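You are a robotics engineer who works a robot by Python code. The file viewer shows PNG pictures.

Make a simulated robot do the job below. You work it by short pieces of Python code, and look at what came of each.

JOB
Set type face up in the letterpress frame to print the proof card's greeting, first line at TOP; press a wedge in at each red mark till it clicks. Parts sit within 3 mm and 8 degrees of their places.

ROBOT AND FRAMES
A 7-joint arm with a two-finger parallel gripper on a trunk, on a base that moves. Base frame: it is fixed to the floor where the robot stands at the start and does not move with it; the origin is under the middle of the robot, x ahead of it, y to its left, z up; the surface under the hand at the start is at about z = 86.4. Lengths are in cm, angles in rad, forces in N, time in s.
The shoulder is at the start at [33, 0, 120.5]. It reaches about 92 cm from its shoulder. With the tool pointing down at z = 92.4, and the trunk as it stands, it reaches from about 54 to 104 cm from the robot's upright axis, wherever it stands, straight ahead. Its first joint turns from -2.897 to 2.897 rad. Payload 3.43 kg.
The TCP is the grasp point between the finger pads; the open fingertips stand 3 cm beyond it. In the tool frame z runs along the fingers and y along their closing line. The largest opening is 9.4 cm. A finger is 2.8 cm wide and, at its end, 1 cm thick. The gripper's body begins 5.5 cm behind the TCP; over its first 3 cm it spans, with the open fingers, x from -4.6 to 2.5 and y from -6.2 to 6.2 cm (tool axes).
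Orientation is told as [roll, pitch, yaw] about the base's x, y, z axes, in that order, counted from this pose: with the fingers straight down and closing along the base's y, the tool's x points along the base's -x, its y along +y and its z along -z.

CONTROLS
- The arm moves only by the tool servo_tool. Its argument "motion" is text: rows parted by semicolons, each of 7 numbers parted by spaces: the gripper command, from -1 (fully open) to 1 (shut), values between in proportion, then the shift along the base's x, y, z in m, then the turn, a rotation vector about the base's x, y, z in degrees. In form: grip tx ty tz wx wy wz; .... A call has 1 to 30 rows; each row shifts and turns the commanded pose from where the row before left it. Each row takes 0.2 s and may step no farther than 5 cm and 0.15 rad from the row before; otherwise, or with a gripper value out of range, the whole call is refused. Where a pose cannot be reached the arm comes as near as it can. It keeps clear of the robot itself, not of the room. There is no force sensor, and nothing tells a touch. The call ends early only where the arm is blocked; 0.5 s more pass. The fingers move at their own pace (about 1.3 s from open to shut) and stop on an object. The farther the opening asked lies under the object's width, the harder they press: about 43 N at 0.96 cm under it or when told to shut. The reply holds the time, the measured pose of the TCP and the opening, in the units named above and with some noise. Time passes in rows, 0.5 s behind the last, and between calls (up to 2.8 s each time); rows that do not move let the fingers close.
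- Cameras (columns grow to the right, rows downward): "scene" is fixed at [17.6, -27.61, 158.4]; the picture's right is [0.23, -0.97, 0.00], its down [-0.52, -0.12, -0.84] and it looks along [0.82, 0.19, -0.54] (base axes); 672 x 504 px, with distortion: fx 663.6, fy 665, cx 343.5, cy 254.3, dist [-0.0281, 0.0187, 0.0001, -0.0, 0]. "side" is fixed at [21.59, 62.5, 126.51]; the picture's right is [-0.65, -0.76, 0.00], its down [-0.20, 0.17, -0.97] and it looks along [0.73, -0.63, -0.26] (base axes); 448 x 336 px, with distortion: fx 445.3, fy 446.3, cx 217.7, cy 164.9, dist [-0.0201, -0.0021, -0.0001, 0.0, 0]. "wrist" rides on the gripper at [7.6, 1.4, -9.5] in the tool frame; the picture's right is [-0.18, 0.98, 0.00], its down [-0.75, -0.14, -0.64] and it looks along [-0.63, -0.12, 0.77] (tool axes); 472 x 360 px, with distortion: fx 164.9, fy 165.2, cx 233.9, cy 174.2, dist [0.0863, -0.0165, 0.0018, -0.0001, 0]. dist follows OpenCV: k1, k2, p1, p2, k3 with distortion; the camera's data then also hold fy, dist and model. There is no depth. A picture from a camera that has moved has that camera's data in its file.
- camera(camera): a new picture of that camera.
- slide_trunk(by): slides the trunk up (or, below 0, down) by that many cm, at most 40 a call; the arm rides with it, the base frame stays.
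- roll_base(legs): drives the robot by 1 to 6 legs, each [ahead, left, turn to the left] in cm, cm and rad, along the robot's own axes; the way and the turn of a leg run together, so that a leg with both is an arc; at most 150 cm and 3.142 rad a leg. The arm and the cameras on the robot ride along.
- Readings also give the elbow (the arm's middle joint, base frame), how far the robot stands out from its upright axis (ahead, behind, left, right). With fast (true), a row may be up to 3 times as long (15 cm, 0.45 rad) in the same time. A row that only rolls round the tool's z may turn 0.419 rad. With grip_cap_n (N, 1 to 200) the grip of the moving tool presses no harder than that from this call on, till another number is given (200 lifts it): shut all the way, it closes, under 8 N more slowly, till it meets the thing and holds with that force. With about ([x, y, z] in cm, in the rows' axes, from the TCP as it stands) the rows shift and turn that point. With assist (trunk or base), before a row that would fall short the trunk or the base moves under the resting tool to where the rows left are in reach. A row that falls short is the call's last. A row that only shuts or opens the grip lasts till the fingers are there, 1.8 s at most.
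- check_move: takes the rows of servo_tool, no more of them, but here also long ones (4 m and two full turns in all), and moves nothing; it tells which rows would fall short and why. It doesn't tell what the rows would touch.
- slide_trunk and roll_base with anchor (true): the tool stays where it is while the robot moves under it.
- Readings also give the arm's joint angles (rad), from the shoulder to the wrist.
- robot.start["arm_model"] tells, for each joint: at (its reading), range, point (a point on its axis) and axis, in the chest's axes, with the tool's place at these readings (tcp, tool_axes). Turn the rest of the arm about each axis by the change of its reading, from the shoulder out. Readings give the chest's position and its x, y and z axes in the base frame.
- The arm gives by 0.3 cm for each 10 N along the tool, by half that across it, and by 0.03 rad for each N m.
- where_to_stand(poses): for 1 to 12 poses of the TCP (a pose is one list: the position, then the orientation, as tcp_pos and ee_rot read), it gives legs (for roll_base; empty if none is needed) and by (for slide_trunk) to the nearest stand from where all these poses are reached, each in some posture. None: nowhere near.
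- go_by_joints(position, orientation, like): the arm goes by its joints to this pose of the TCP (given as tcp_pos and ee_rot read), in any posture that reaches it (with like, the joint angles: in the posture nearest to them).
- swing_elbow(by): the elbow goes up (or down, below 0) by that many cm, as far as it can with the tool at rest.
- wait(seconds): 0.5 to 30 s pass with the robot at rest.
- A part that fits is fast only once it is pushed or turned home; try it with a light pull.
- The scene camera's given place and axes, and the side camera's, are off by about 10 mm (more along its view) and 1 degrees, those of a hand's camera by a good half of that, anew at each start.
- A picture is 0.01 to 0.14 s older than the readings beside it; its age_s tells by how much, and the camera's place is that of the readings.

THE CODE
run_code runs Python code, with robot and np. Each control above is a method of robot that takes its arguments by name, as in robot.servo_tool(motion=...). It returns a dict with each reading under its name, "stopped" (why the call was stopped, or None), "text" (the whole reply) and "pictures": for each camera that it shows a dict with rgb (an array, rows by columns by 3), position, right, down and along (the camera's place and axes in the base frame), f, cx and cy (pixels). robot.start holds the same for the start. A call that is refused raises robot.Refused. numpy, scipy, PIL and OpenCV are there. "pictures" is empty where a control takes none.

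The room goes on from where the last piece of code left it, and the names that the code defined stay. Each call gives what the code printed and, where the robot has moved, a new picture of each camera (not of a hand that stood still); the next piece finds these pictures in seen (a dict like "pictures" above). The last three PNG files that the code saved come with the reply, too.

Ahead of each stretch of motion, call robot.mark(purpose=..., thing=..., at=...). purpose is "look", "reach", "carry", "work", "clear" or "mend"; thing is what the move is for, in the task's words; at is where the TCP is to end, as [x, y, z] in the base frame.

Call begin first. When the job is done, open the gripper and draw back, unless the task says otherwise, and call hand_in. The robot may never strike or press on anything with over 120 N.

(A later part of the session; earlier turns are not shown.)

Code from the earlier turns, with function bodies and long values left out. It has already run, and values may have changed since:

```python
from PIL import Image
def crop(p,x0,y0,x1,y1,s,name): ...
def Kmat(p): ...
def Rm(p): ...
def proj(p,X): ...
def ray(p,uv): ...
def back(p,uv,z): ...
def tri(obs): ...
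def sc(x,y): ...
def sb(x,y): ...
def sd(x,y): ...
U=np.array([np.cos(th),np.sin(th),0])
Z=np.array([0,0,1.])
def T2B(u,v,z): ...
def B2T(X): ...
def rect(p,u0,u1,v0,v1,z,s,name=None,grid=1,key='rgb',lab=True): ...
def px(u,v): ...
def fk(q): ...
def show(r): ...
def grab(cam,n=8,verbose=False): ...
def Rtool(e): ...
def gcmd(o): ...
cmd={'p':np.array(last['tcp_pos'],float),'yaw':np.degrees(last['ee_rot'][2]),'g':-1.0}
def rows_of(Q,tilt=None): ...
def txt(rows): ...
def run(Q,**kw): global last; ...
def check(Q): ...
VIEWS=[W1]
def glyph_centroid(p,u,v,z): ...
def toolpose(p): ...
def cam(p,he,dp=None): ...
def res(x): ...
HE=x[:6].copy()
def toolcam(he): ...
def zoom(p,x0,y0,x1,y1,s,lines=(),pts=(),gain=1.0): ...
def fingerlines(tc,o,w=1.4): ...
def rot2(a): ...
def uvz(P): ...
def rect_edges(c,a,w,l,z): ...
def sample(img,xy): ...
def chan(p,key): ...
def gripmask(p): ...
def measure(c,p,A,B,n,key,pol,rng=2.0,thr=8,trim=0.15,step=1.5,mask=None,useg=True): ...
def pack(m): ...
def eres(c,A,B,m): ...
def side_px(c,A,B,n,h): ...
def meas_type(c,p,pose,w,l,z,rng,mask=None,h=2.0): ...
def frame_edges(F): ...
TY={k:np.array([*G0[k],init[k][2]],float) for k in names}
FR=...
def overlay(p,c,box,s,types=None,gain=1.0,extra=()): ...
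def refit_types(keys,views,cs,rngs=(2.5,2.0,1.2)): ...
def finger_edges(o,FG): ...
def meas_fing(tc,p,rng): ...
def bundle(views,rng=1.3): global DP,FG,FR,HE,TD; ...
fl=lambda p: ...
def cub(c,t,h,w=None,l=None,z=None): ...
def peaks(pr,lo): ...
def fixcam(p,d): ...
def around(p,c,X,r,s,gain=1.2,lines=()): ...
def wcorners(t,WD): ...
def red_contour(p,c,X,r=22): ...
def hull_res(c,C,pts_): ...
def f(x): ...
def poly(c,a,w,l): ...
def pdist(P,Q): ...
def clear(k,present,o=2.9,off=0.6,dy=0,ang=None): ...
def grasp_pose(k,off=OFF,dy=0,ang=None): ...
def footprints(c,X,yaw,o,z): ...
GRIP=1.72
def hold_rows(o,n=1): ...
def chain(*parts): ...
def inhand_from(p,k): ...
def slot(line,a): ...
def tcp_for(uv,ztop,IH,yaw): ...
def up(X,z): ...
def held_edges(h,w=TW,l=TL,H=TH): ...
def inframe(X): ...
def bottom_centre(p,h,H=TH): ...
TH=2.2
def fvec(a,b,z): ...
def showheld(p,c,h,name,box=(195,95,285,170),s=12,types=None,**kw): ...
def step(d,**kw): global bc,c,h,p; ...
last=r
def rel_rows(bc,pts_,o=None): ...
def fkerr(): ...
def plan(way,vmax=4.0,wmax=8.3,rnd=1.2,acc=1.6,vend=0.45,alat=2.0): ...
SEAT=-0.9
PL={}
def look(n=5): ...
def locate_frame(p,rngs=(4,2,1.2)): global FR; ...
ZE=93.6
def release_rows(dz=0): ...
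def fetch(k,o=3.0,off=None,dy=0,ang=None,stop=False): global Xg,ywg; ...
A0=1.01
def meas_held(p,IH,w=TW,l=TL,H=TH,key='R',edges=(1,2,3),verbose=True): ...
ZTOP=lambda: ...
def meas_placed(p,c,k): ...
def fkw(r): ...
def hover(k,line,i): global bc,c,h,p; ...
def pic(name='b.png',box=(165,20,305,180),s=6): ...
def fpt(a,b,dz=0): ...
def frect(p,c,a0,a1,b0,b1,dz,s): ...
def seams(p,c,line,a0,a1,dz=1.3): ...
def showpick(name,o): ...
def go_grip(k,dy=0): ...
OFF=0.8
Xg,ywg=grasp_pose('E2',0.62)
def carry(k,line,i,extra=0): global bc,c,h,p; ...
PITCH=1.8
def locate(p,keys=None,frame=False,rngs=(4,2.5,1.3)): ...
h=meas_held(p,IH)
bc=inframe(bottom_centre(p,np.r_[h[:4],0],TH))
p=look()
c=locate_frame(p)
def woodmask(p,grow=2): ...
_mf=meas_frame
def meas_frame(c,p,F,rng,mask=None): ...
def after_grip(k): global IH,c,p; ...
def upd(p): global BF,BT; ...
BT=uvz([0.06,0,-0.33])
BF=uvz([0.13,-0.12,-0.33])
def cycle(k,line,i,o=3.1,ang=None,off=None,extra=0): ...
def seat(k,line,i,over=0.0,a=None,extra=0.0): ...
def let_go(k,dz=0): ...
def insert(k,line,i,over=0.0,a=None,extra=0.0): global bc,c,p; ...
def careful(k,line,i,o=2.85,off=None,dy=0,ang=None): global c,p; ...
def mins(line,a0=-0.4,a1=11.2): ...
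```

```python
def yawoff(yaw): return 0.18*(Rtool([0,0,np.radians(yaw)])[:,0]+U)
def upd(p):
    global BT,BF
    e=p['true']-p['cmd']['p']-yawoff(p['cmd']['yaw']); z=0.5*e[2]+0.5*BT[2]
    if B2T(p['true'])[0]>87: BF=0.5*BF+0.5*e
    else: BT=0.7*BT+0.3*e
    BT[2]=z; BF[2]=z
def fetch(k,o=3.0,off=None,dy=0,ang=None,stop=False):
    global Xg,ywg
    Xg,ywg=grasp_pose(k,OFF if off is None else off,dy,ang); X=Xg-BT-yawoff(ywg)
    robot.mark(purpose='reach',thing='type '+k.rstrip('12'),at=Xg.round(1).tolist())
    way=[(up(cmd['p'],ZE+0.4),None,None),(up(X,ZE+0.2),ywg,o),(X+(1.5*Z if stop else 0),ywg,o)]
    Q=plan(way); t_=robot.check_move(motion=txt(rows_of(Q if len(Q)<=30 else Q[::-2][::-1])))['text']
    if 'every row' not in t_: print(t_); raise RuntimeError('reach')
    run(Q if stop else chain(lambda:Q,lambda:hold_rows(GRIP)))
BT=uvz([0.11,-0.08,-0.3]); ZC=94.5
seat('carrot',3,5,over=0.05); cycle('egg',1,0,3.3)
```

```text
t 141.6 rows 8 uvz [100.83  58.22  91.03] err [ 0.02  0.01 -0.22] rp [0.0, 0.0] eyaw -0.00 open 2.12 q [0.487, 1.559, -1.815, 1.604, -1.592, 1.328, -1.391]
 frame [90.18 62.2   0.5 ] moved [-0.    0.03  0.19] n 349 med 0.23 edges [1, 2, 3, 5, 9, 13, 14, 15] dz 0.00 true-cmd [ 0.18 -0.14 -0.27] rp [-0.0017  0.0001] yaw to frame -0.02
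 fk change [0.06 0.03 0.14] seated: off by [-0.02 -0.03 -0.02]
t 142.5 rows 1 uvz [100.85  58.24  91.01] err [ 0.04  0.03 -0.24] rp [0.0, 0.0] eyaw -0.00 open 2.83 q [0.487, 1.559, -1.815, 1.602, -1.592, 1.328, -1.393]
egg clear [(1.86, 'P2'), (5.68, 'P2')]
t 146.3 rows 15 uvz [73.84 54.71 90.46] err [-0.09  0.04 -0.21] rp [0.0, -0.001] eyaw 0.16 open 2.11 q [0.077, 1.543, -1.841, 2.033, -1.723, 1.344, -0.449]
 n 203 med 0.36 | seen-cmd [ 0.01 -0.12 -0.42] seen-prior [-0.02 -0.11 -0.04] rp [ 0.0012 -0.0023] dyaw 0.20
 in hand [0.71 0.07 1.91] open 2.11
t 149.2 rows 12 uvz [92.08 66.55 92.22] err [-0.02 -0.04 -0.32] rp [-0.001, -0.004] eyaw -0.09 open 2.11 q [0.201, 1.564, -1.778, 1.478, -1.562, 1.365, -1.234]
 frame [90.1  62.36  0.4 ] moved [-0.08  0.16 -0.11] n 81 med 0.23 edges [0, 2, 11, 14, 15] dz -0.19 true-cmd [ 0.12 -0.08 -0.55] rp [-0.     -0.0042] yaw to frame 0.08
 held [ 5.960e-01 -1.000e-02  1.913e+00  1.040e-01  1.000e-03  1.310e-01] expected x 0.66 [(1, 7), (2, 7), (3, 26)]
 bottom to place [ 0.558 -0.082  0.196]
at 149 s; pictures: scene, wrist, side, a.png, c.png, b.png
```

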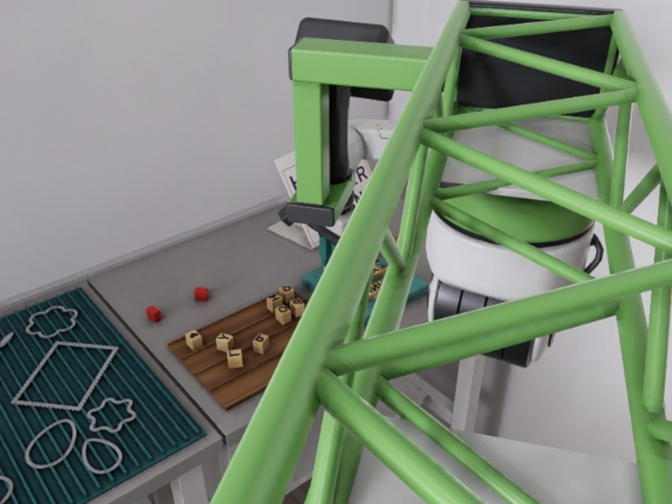

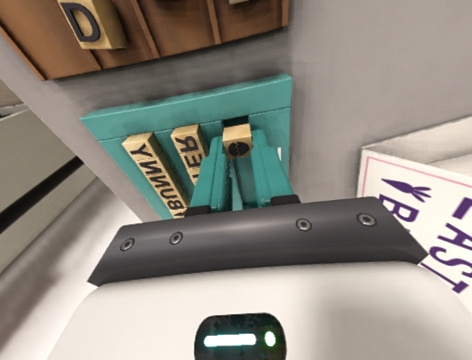

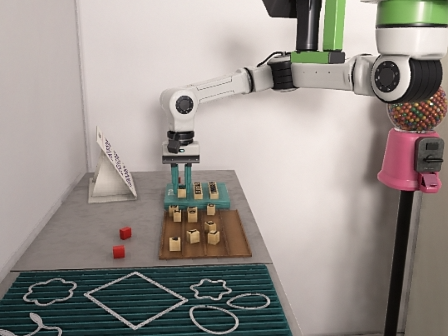

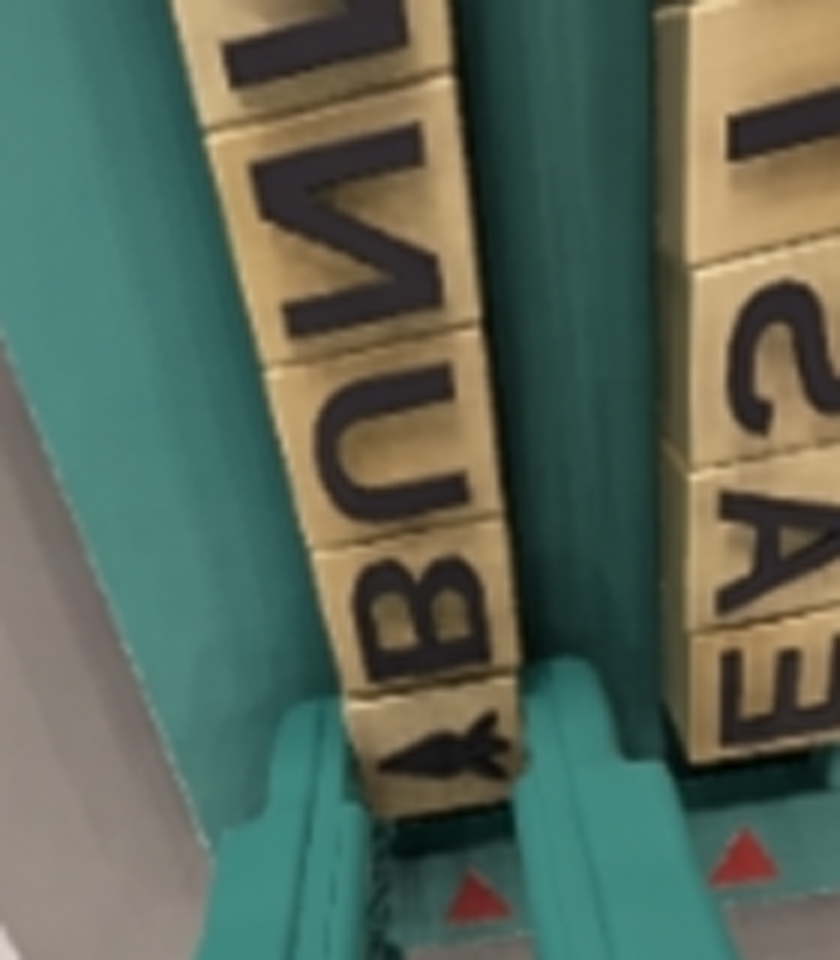

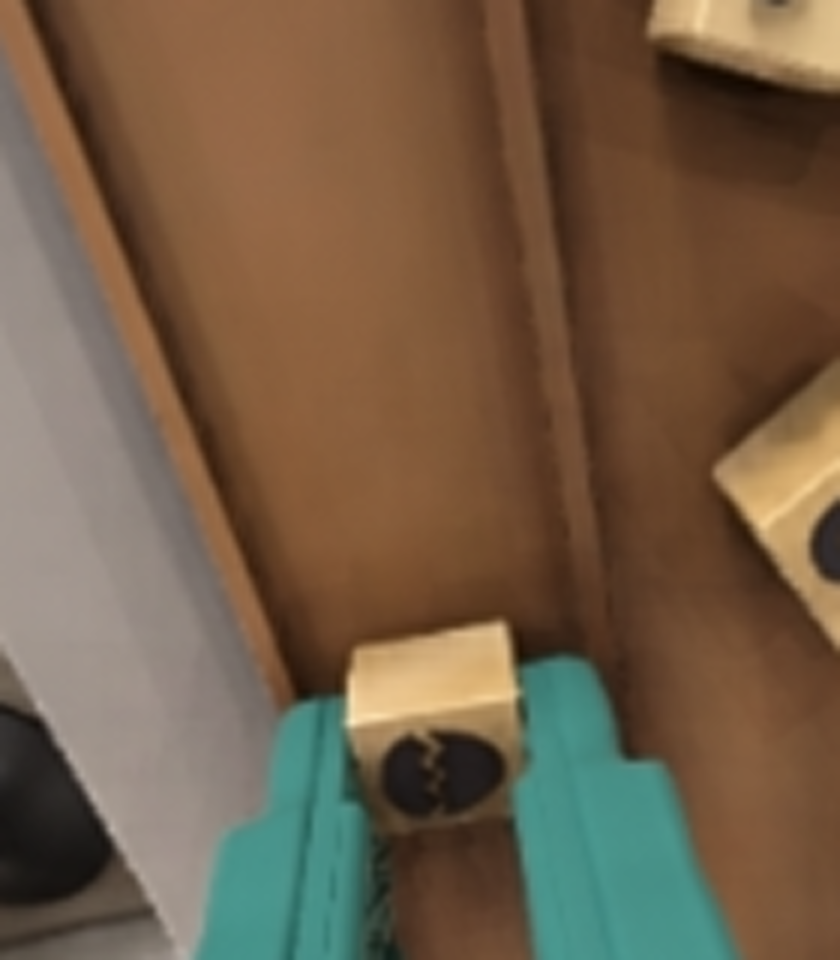

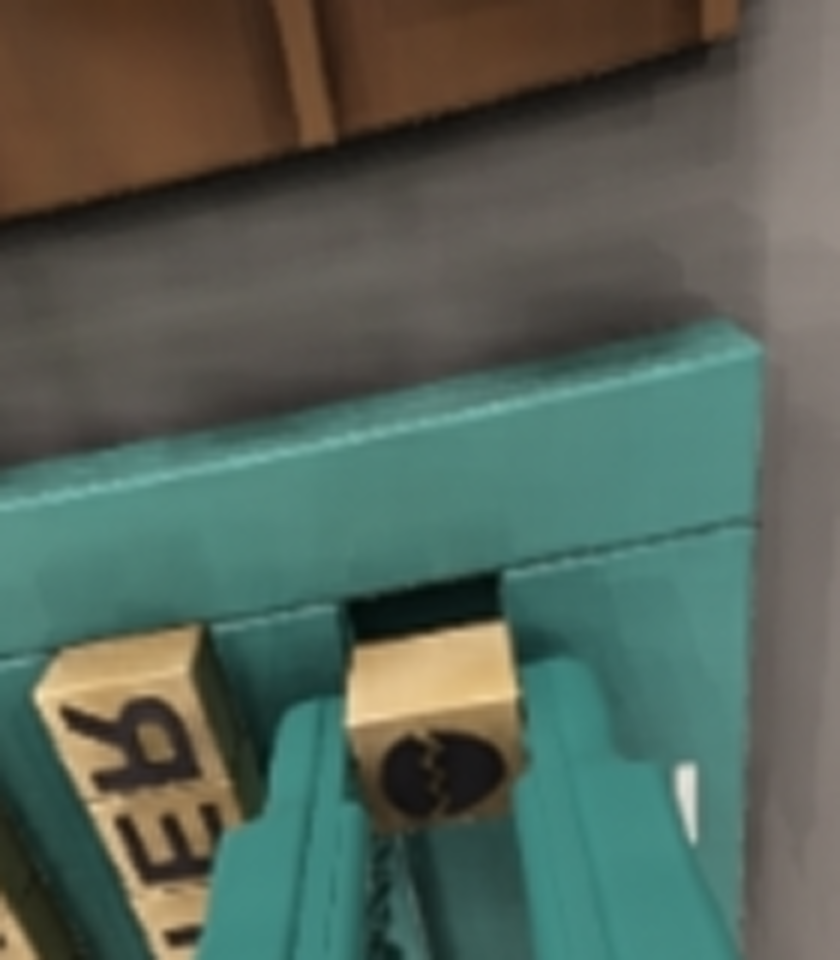

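```python
E=frame_edges(FR); ms=meas_frame(c,p,FR,2,mask=woodmask(p)); print([(e,len(m[0]),round(float(np.median(eres(c,E[e][0],E[e][1],m))),2)) for e,m in ms])
L=[proj(c,np.linspace(A,B,12)) for A,B,n in E]
Image.fromarray(zoom(p,70,60,310,230,5,L,pts=np.vstack([m[1] for e,m in ms]))).save('a.png')
showheld(p,c,h,'b.png',box=(205,105,275,165),s=16,H=TH)
```

```text
[(0, 8, 0.01), (2, 18, 0.07), (11, 6, 0.39), (14, 34, 0.03), (15, 6, 0.05)]
at 149 s; pictures: a.png, b.png
```

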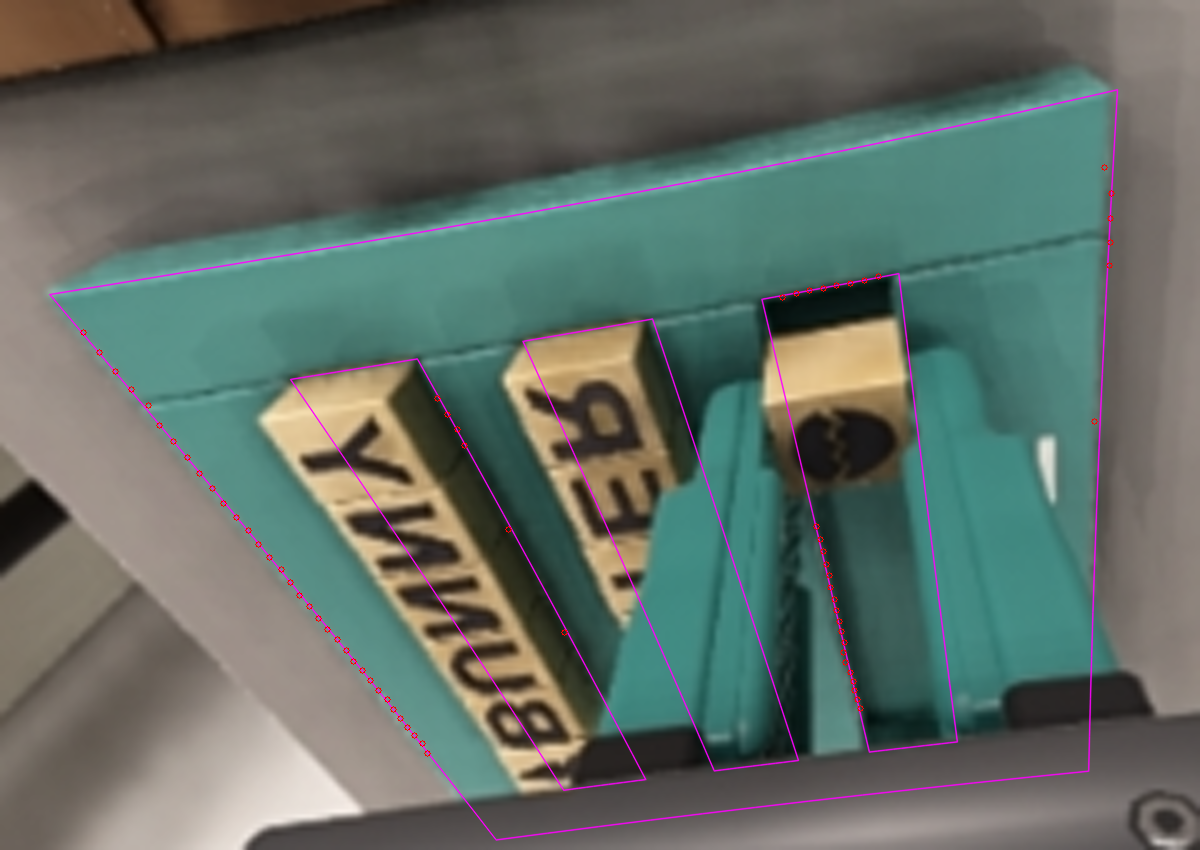

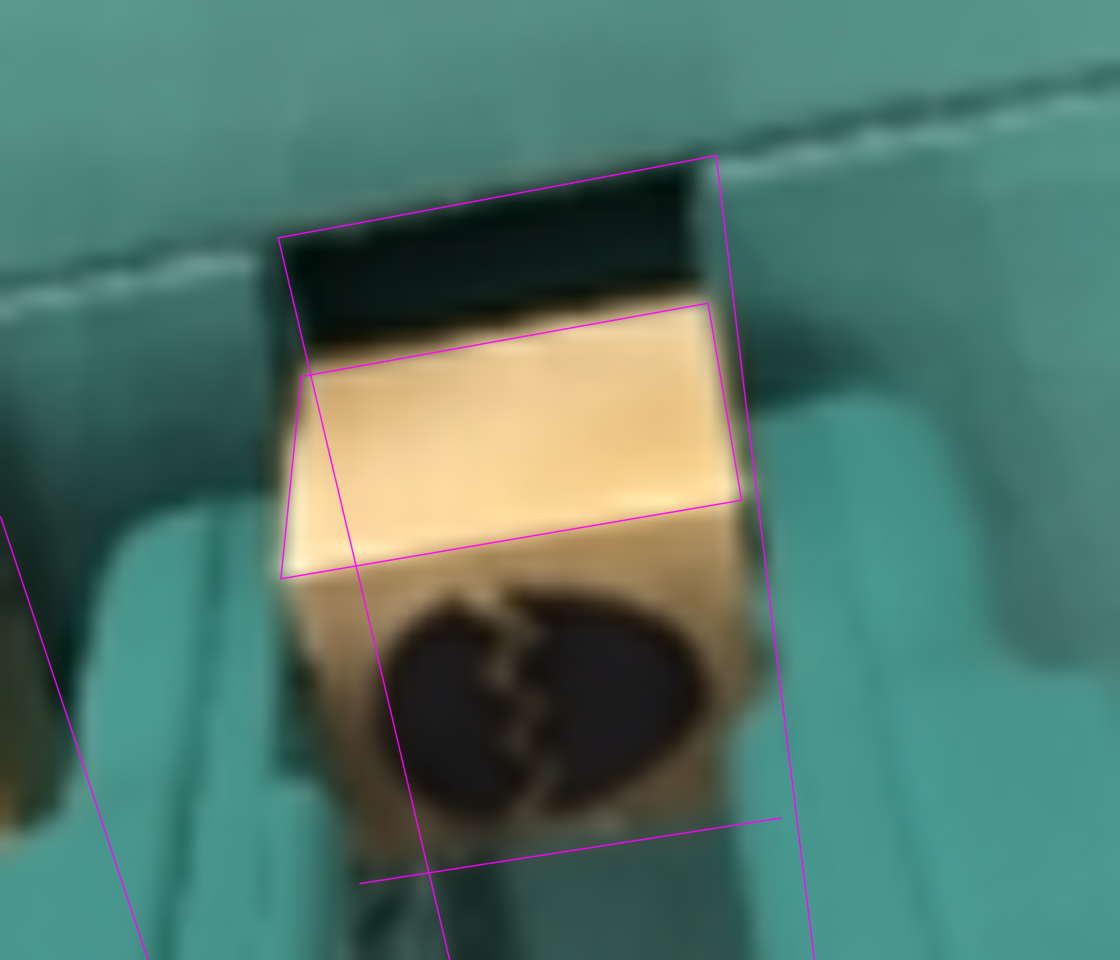

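```python
def meas_outer(c,p,F,rng,mask=None):
    out=[]
    for e in(13,14,15,12):
        A,B,n=frame_edges(F)[e]
        if side_px(c,A,B,n,2)>0.3: continue
        m=measure(c,p,A,B,n,'GR',-1,rng,thr=5,trim=0.04,step=2.5,mask=mask)
        if len(m)>=2: out.append((e,pack(m)))
    return out
Fs=FR.copy(); fv=[v for v in VIEWS if 'FR' in v]
for pp in fv[:-1:2]:
    F=np.r_[pp['FR'][:3],Fs[3:]]; F[4]=pp['FR'][4]; cc=cam(pp,HE,pp['dp']); E=frame_edges(F); row=[]
    for e,m in meas_outer(cc,pp,F,2.5):
        Xs=back(cc,m[1],F[3]); row.append((e,len(m[0]),round(float(np.median((Xs-E[e][0])@E[e][2])),3)))
    print(inframe(cc['position']).round(1),row)
```

```text
[-5.9  0.7 12.6] [(14, 29, 0.077), (15, 39, 0.071)]
[-3.8  0.7 12.6] [(14, 41, 0.079), (15, 58, 0.066)]
[-2.3  0.7 12.8] [(14, 54, 0.075), (15, 77, 0.064)]
[-0.1  0.6 12.6] [(13, 18, 0.115), (14, 80, 0.071), (15, 90, 0.069)]
[ 1.3  0.7 12.7] [(13, 20, 0.032), (14, 95, 0.074), (15, 92, 0.068)]
[ 3.2  0.8 13. ] [(13, 25, 0.076), (14, 99, 0.068), (15, 78, 0.066)]
[-5.  -3.6 13.5] [(14, 13, 0.134), (15, 58, 0.068)]
[-3.3 -3.5 13.9] [(14, 22, 0.095), (15, 77, 0.068)]
[-1.4 -3.6 13.9] [(13, 31, 0.139), (14, 35, 0.09), (15, 87, 0.068)]
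[ 0.6 -3.5 14. ] [(13, 35, 0.153), (14, 53, 0.086), (15, 84, 0.067)]
[ 2.1 -3.5 13.9] [(13, 38, 0.139), (14, 64, 0.08), (15, 66, 0.064)]
[ 3.8 -3.5 13.9] [(13, 40, 0.125), (14, 77, 0.078), (15, 25, 0.064)]
at 149 s; pictures: none, as the robot has not moved
```

```python
GOFF={13:0.12,14:0.075,15:0.067}
def meas_frame(c,p,F,rng,mask=None):
    q=rot2(-F[2])@(B2T(c['position'])[:2]-F[:2]); full={l for l,i in PL.values()}; out=[]; E=frame_edges(F)
    for e,m in _mf(c,p,F,rng,mask):
        if e in(13,14,15) or (e<12 and e%4>1): continue
        if e<12 and e%4==0 and (q[0]>0.6 or e//4+1 in full): continue
        out.append((e,m))
    for e in(13,14,15):
        A,B,n=E[e]
        if side_px(c,A,B,n,2)>0.3: continue
        m=measure(c,p,A+n*GOFF[e],B+n*GOFF[e],n,'GR',-1,rng,thr=5,trim=0.04,step=2.5,mask=mask)
        if len(m)>=2:
            t,px_,nn=pack(m); X=A+t[:,None]*(B-A); out.append((e,(t,px_-(proj(c,X+n*GOFF[e])-proj(c,X)),nn)))
    return out
c=locate_frame(p); bc=inframe(bottom_centre(p,np.r_[h[:4],0],TH)); print(bc-[A0,FR[6],0]); upd(p)
showheld(p,c,h,'b.png',box=(205,105,275,165),s=16,H=TH)
```

```text
frame [90.14 62.25  0.28] moved [ 0.04 -0.11 -0.12] n 78 med 0.12 edges [0, 14, 15] dz -0.05 true-cmd [ 0.12 -0.08 -0.41] rp [ 0.0002 -0.0039] yaw to frame 0.20
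[0.50639122 0.03189619 0.33454809]
at 149 s; pictures: b.png
```

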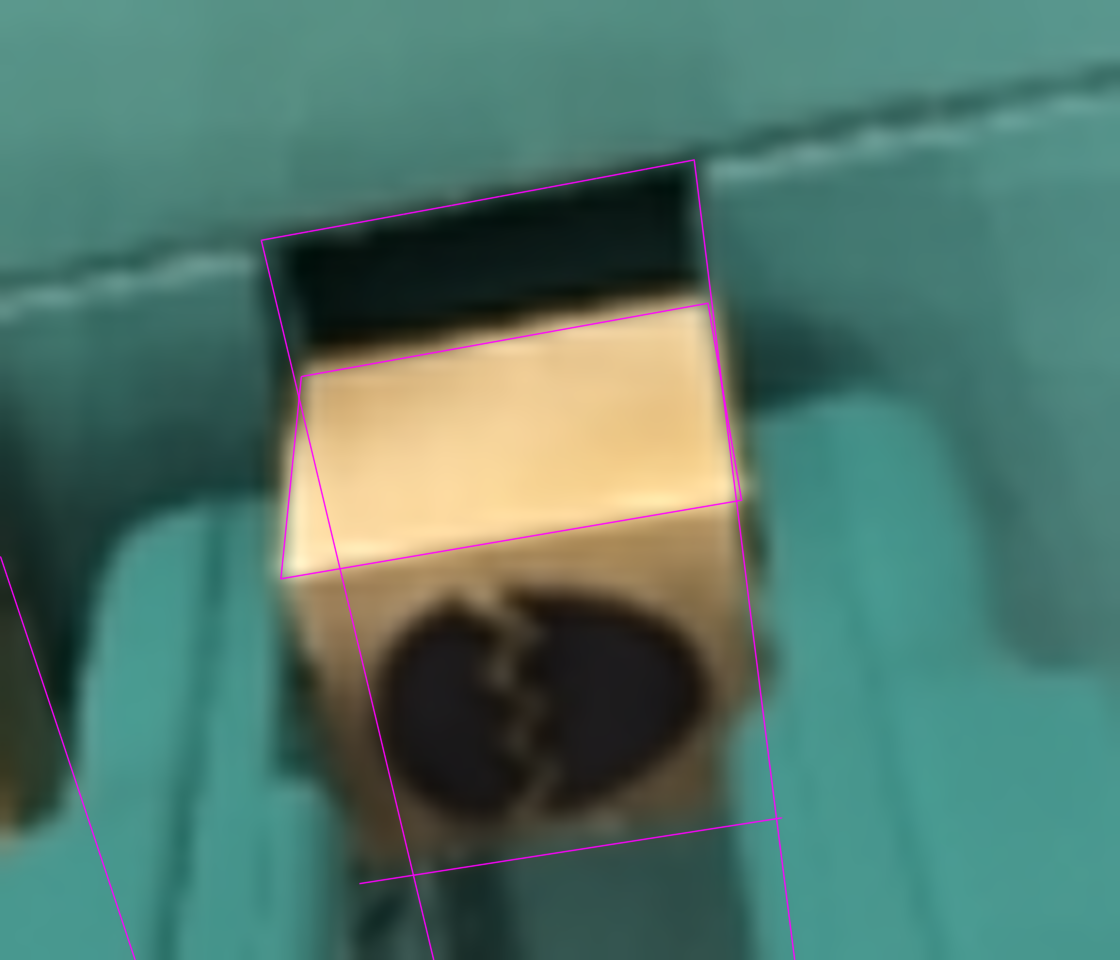

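```python
_fe=frame_edges; SO=0.0
def frame_edges(F):
    E=_fe(F); R=rot2(F[2]); P=lambda b: uvz(np.r_[F[:2]+R@[SO,b],F[3]]); n=uvz([*(R@[1,0]),0])
    return E+[(P(5.6),P(8.5),n),(P(-7.9),P(-6.2),n)]
def meas_seam(c,p,F,rng,mask=None):
    out=[]
    for e in(16,17):
        A,B,n=frame_edges(F)[e]; m=measure(c,p,A,B,n,'G',1,rng,thr=6,trim=0.05,step=1.5,mask=mask)
        if len(m)>=3: out.append((e,pack(m)))
    return out
for pp in fv[0:7]+fv[-1:]:
    F=np.r_[pp['FR'][:3],FR[3:]]; cc=cam(pp,HE,pp['dp']); E=frame_edges(F)
    print(inframe(cc['position']).round(1),[(e,len(m[0]),round(float(np.median((back(cc,m[1],F[3])-E[e][0])@E[e][2])),3)) for e,m in meas_seam(cc,pp,F,2.5)])
```

```text
[-5.9  0.8 12.6] [(16, 27, 0.059), (17, 12, 0.046)]
[-3.5  1.  13.8] [(16, 29, 0.055), (17, 13, 0.04)]
[-3.8  0.8 12.6] [(16, 31, 0.066), (17, 13, 0.049)]
[-1.9  0.9 13.9] [(16, 32, 0.032), (17, 14, 0.019)]
[-2.4  0.8 12.8] [(16, 33, 0.033), (17, 14, 0.039)]
[ 0.3  0.7 13.7] [(17, 16, 0.002)]
[-0.1  0.8 12.6] [(16, 10, 0.001), (17, 17, 0.02)]
[-5.3  5.1 13.7] [(16, 23, 0.046), (17, 12, 0.078)]
at 149 s; pictures: none, as the robot has not moved
```

```python
SO=0.045
_mf0=_mf
def _mf(c,p,F,rng,mask=None):
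    global frame_edges
    fe=frame_edges; frame_edges=_fe
    try: return _mf0(c,p,F,rng,mask)
    finally: frame_edges=fe
_mf2=meas_frame
def meas_frame(c,p,F,rng,mask=None):
    q=rot2(-F[2])@(B2T(c['position'])[:2]-F[:2])
    return _mf2(c,p,F,rng,mask)+(meas_seam(c,p,F,rng,mask) if q[0]<0.6 else [])
c=locate_frame(p); bc=inframe(bottom_centre(p,np.r_[h[:4],0],TH)); print(bc-[A0,FR[6],0])
seat('egg',1,0,over=0.0); cycle('Y2',1,1,3.3)
```

```text
frame [90.15 62.25  0.38] moved [ 0.01 -0.    0.1 ] n 113 med 0.14 edges [0, 14, 15, 16, 17] dz -0.05 true-cmd [ 0.12 -0.08 -0.41] rp [ 0.0005 -0.0035] yaw to frame 0.10
[0.50321745 0.03138444 0.33416854]
t 150.8 rows 8 uvz [91.68 66.51 91.14] err [ 0.08 -0.05 -0.1 ] rp [0.0, -0.004] eyaw -0.09 open 2.11 q [0.194, 1.548, -1.792, 1.482, -1.578, 1.347, -1.222]
 frame [90.07 62.26  0.42] moved [-0.08  0.01  0.04] n 99 med 0.13 edges [14, 15, 16, 17] dz -0.03 true-cmd [ 0.07 -0.1  -0.29] rp [ 0.0019 -0.0031] yaw to frame 0.05
 fk change [-0.05 -0.02  0.1 ] seated: off by [ 0.04 -0.02  0.06]
t 151.7 rows 2 uvz [91.67 66.52 91.05] err [ 0.07 -0.04 -0.13] rp [-0.001, 0.001] eyaw -0.09 open 2.79 q [0.197, 1.546, -1.792, 1.48, -1.574, 1.349, -1.225]
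Y2 clear [(1.1, 'heart'), (1.29, 'L')]
t 155.3 rows 14 uvz [68.24 64.17 90.53] err [ 0.2  -0.16 -0.22] rp [-0.001, 0.001] eyaw 0.13 open 2.11 q [-0.187, 1.529, -1.789, 1.684, -1.639, 1.361, -1.098]
 n 122 med 0.43 | seen-cmd [ 0.13 -0.11 -0.41] seen-prior [-0.03 -0.02  0.04] rp [-0.0009 -0.0012] dyaw 0.06
 in hand [ 0.86 -0.04  2.01] open 2.11
t 158.4 rows 13 uvz [94.09 66.46 92.48] err [ 0.08 -0.14 -0.18] rp [-0.002, 0.002] eyaw 0.17 open 2.11 q [0.225, 1.567, -1.775, 1.447, -1.546, 1.368, -1.297]
 frame [90.07 62.28  0.38] moved [-0.    0.02 -0.04] n 144 med 0.09 edges [1, 14, 15, 16, 17] dz -0.03 true-cmd [ 0.18 -0.13 -0.32] rp [-0.0013  0.0029] yaw to frame 0.31
 held [ 0.783 -0.006  2.003 -0.152  0.004  0.246] expected x 0.81 [(1, 7), (2, 7), (3, 26)]
 bottom to place [ 0.549 -0.068  0.472]
 neighbour egg [ 0.937 -0.017  0.155] nominal 0.89 [(1, 14, -0.14), (2, 12, -0.07), (3, 12, -0.08)]
at 158 s; pictures: scene, wrist, side, a.png, c.png, b.png
```

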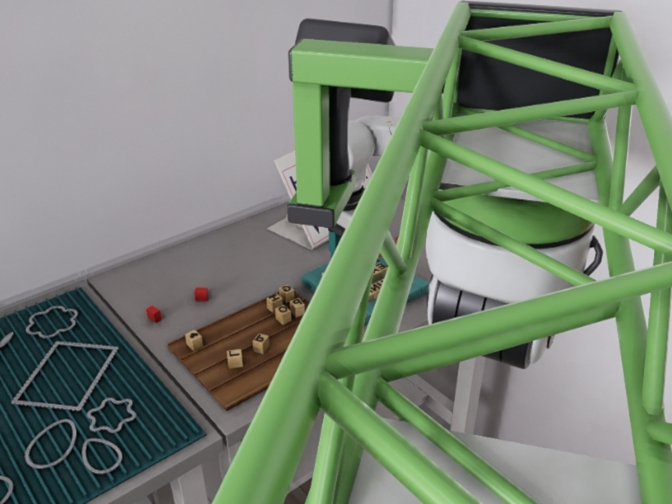

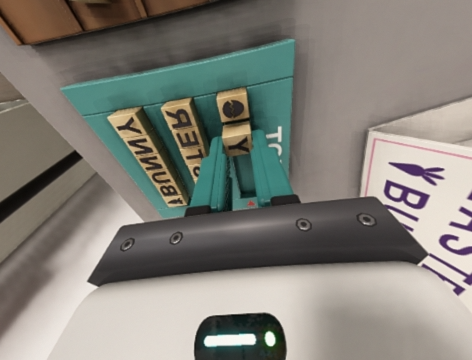

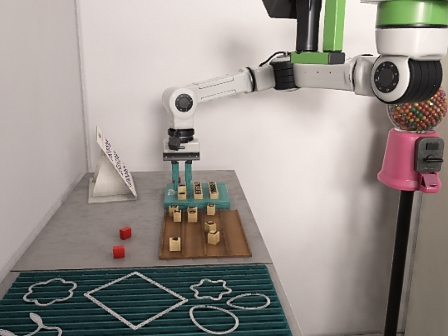

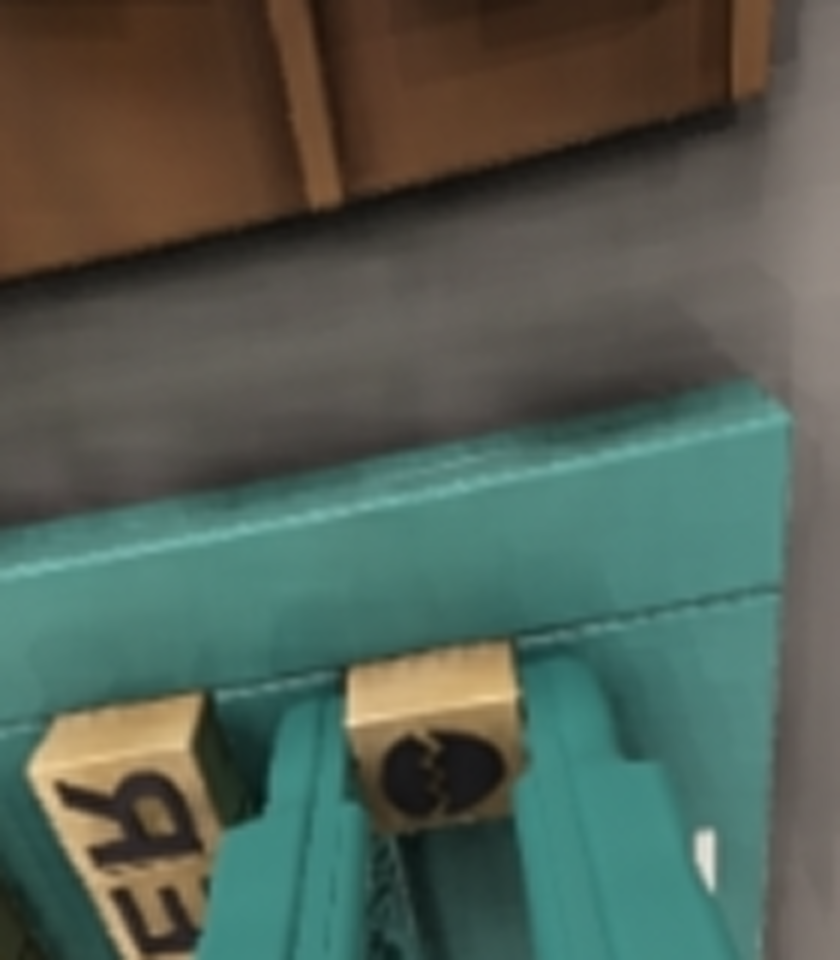

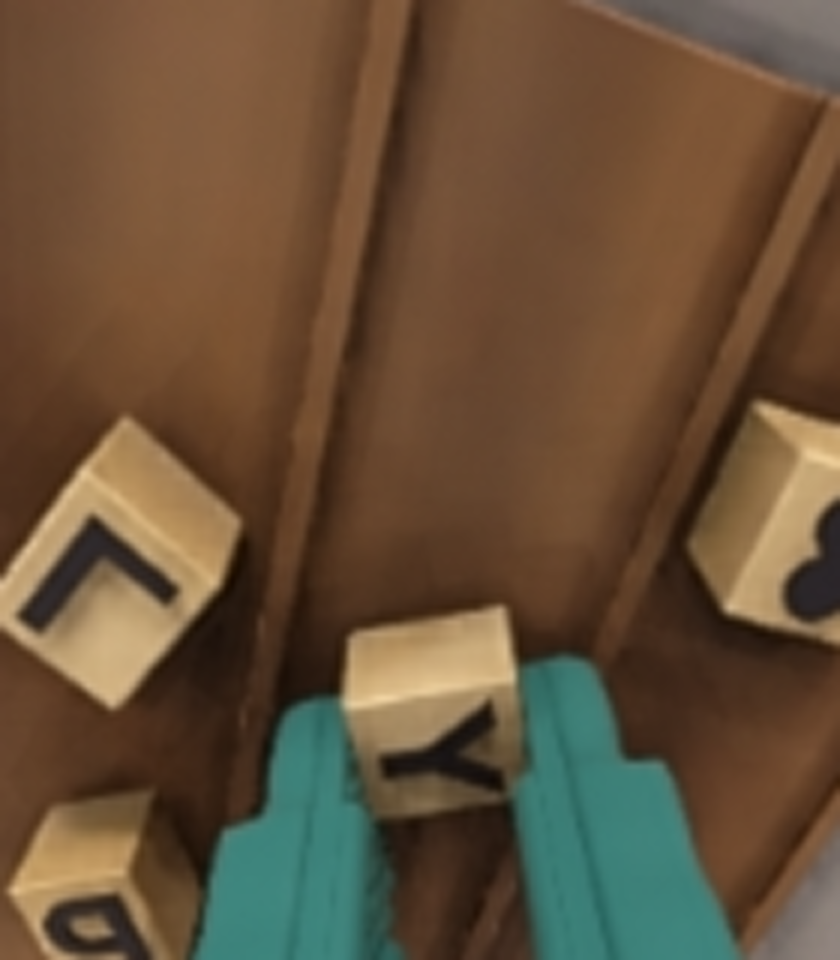

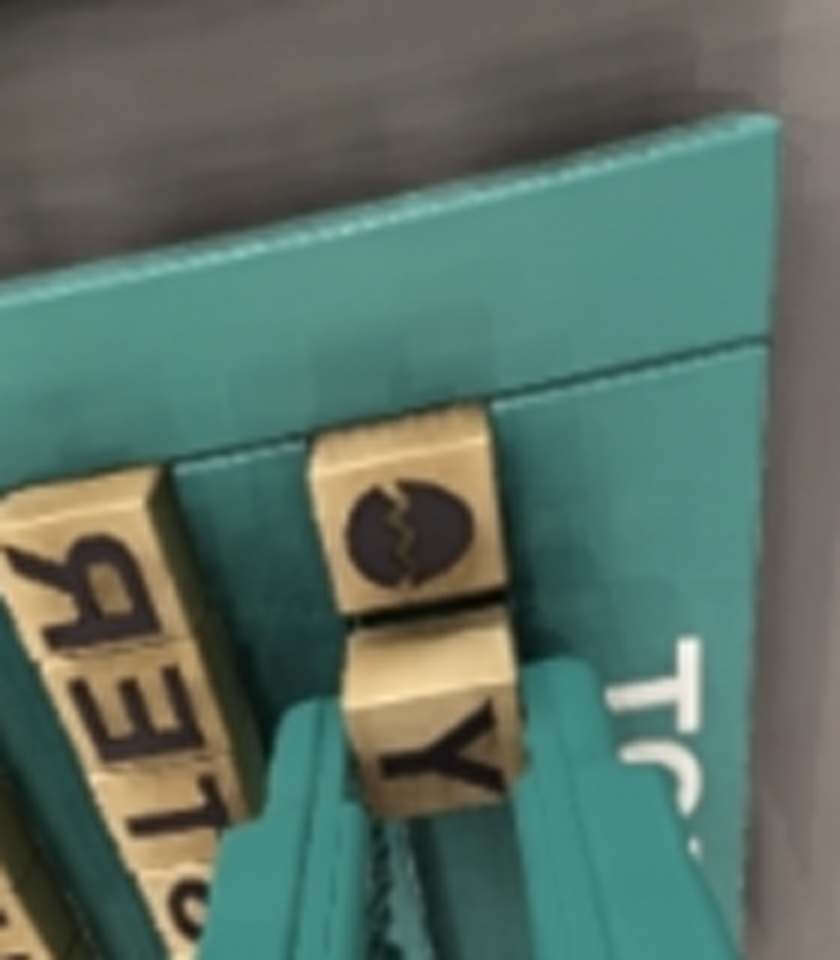

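```python
seat('Y2',1,1,over=0.0,extra=0.05); cycle('P2',1,2,3.3)
```

```text
t 160.2 rows 8 uvz [93.58 66.61 91.15] err [ 0.11 -0.05 -0.08] rp [-0.003, 0.0] eyaw 0.17 open 2.11 q [0.211, 1.548, -1.791, 1.442, -1.564, 1.353, -1.285]
 frame [90.09 62.28  0.38] moved [ 0.02  0.01 -0.  ] n 127 med 0.09 edges [14, 15, 16, 17] dz 0.00 true-cmd [ 0.17 -0.1  -0.27] rp [-0.0032  0.0009] yaw to frame 0.33
 fk change [-0.01  0.03  0.01] seated: off by [-0.03  0.02 -0.01]
t 161.8 rows 1 uvz [93.52 66.62 91.15] err [ 0.06 -0.04 -0.08] rp [-0.003, 0.001] eyaw 0.45 open 2.83 q [0.213, 1.548, -1.791, 1.445, -1.564, 1.351, -1.285]
P2 clear [(0.77, 'L'), (4.14, 'O')]
t 166.9 rows 22 uvz [71.16 60.82 90.28] err [ 0.1  -0.03 -0.42] rp [0.0, 0.005] eyaw 0.10 open 2.12 q [-0.073, 1.55, -1.808, 1.824, -1.649, 1.349, -2.667]
 n 205 med 0.28 | seen-cmd [ 0.2  -0.29 -0.41] seen-prior [ 0.01 -0.07 -0.04] rp [0.0018 0.0042] dyaw 0.08
 in hand [ 0.81 -0.16  1.95] open 2.12
t 171.9 rows 21 uvz [95.81 66.59 92.46] err [ 0.08 -0.04 -0.12] rp [0.003, 0.002] eyaw 0.15 open 2.12 q [0.243, 1.559, -1.773, 1.415, -1.55, 1.365, -1.339]
 frame [90.17 62.29  0.37] moved [ 0.07  0.01 -0.01] n 267 med 0.17 edges [1, 12, 13, 14, 15, 16, 17] dz 0.00 true-cmd [ 0.29 -0.12 -0.37] rp [0.0028 0.0041] yaw to frame 0.03
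 held [ 0.76  -0.015  1.95  -0.373  0.003  0.198] expected x 0.76 [(1, 7), (2, 7), (3, 26)]
 bottom to place [ 0.494 -0.026  0.391]
 neighbour Y2 [2.682 0.003 0.219] nominal 2.69 [(1, 14, -0.15), (2, 12, -0.13), (3, 12, -0.1)]
at 172 s; pictures: scene, wrist, side, a.png, c.png, b.png
```

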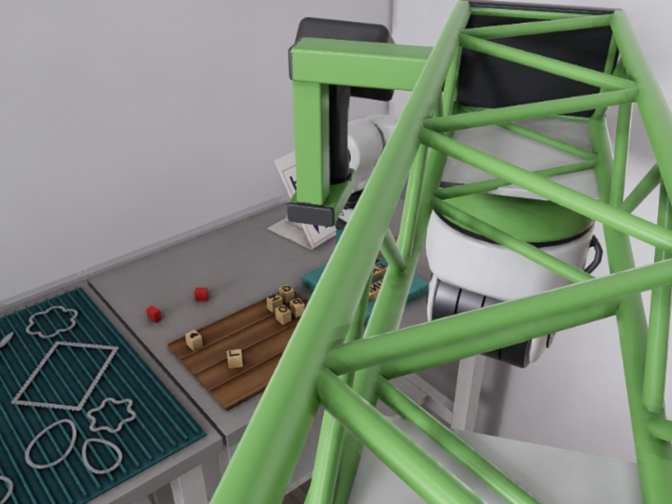

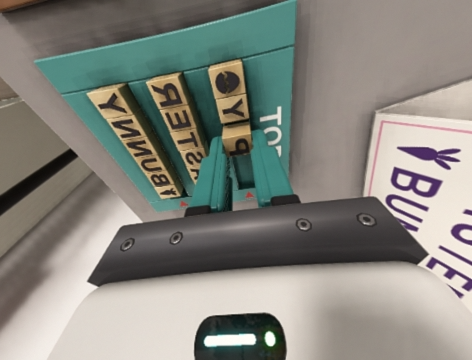

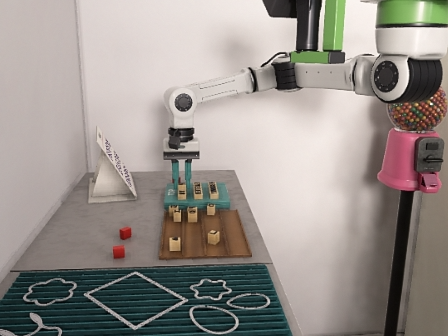

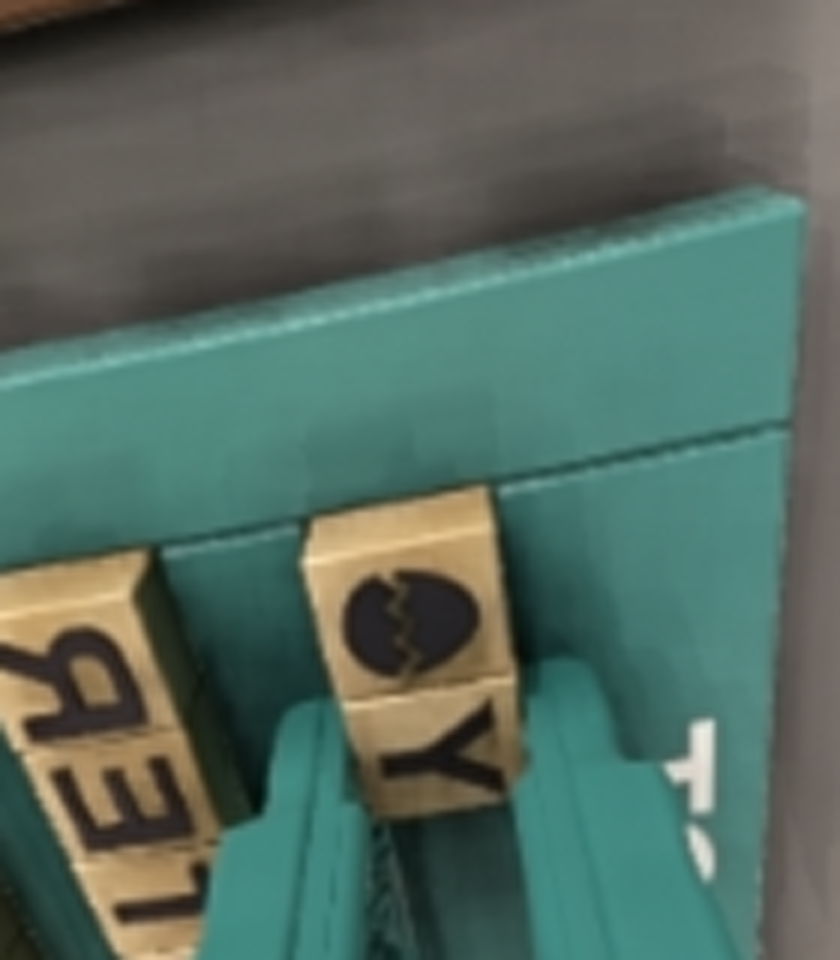

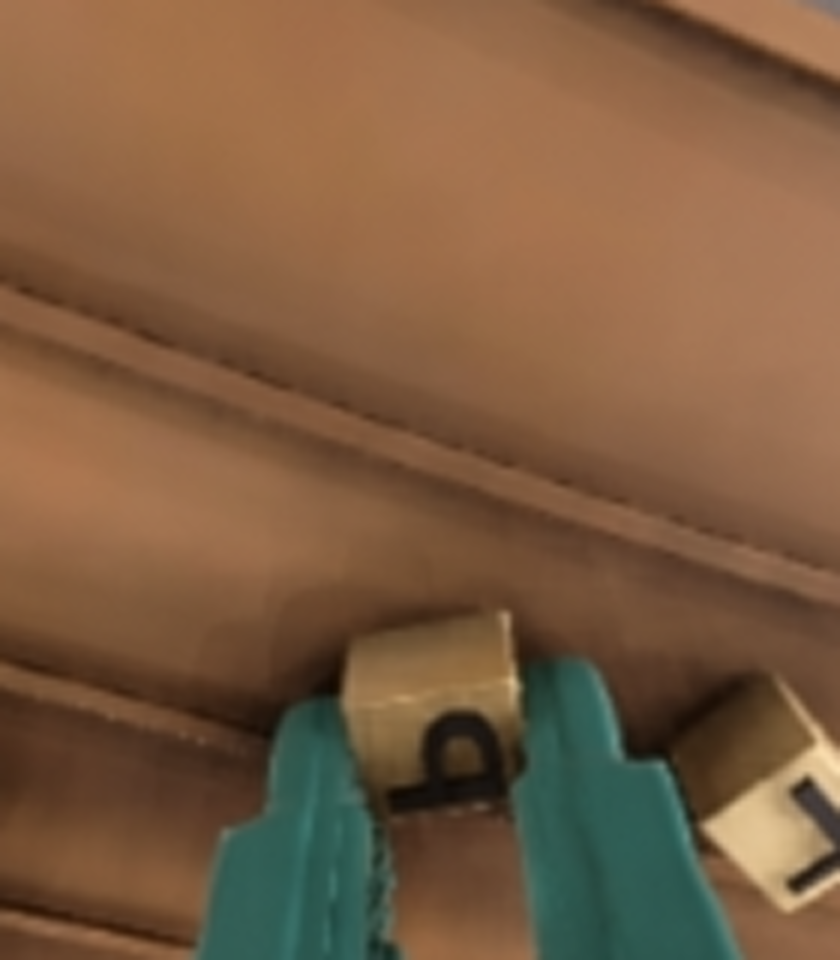

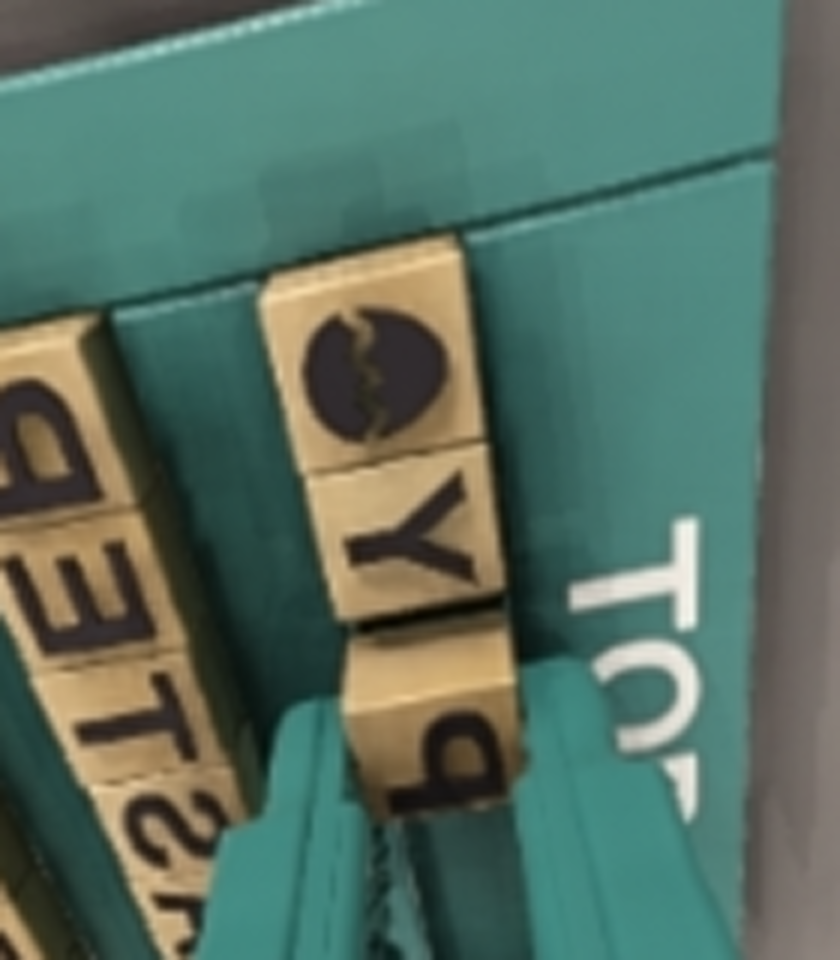

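```python
seat('P2',1,2,over=0.0); cycle('P1',1,3,3.2)
```

```text
t 173.8 rows 8 uvz [95.4  66.46 91.34] err [ 0.16 -0.2   0.11] rp [0.003, 0.0] eyaw 0.03 open 2.12 q [0.236, 1.545, -1.787, 1.421, -1.566, 1.349, -1.323]
 frame [90.2  62.26  0.35] moved [ 0.04 -0.03 -0.02] n 254 med 0.17 edges [1, 12, 14, 15, 16, 17] dz 0.02 true-cmd [ 0.24 -0.21 -0.16] rp [0.0051 0.0018] yaw to frame -0.01
 fk change [-0.05 -0.08  0.2 ] seated: off by [-0.08 -0.04  0.15]
t 174.6 rows 2 uvz [95.36 66.66 91.12] err [ 0.13 -0.    0.04] rp [0.001, 0.0] eyaw 0.03 open 2.81 q [0.23, 1.543, -1.789, 1.415, -1.566, 1.349, -1.325]
P1 clear [(0.77, 'G'), (0.89, 'D')]
t 177.7 rows 11 uvz [82.81 63.61 90.52] err [ 0.13 -0.18 -0.13] rp [-0.003, -0.002] eyaw -0.08 open 2.12 q [0.124, 1.552, -1.813, 1.684, -1.618, 1.332, -0.768]
 n 153 med 0.23 | seen-cmd [ 0.18 -0.2  -0.29] seen-prior [ 0.08 -0.08 -0.02] rp [-0.0003  0.0002] dyaw -0.01
 in hand [0.95 0.12 2.03] open 2.12
t 180.2 rows 11 uvz [97.84 66.65 92.41] err [ 0.14 -0.03 -0.17] rp [-0.002, -0.007] eyaw 0.13 open 2.11 q [0.253, 1.567, -1.782, 1.381, -1.539, 1.363, -1.388]
 frame [90.02 62.26  0.53] moved [-0.19 -0.    0.18] n 260 med 0.16 edges [1, 9, 12, 13, 14, 15, 16, 17] dz 0.03 true-cmd [ 0.08 -0.16 -0.26] rp [ 0.0005 -0.0036] yaw to frame -0.00
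 held [ 0.847 -0.01   2.026  0.021  0.004  0.237] expected x 0.90 [(1, 7), (2, 7), (3, 26)]
 bottom to place [ 0.567 -0.025  0.419]
 neighbour P2 [ 4.509  0.012 -0.16 ] nominal 4.49 [(1, 14, -0.11), (2, 12, -0.14), (3, 12, -0.11)]
at 180 s; pictures: scene, wrist, side, a.png, c.png, b.png
```

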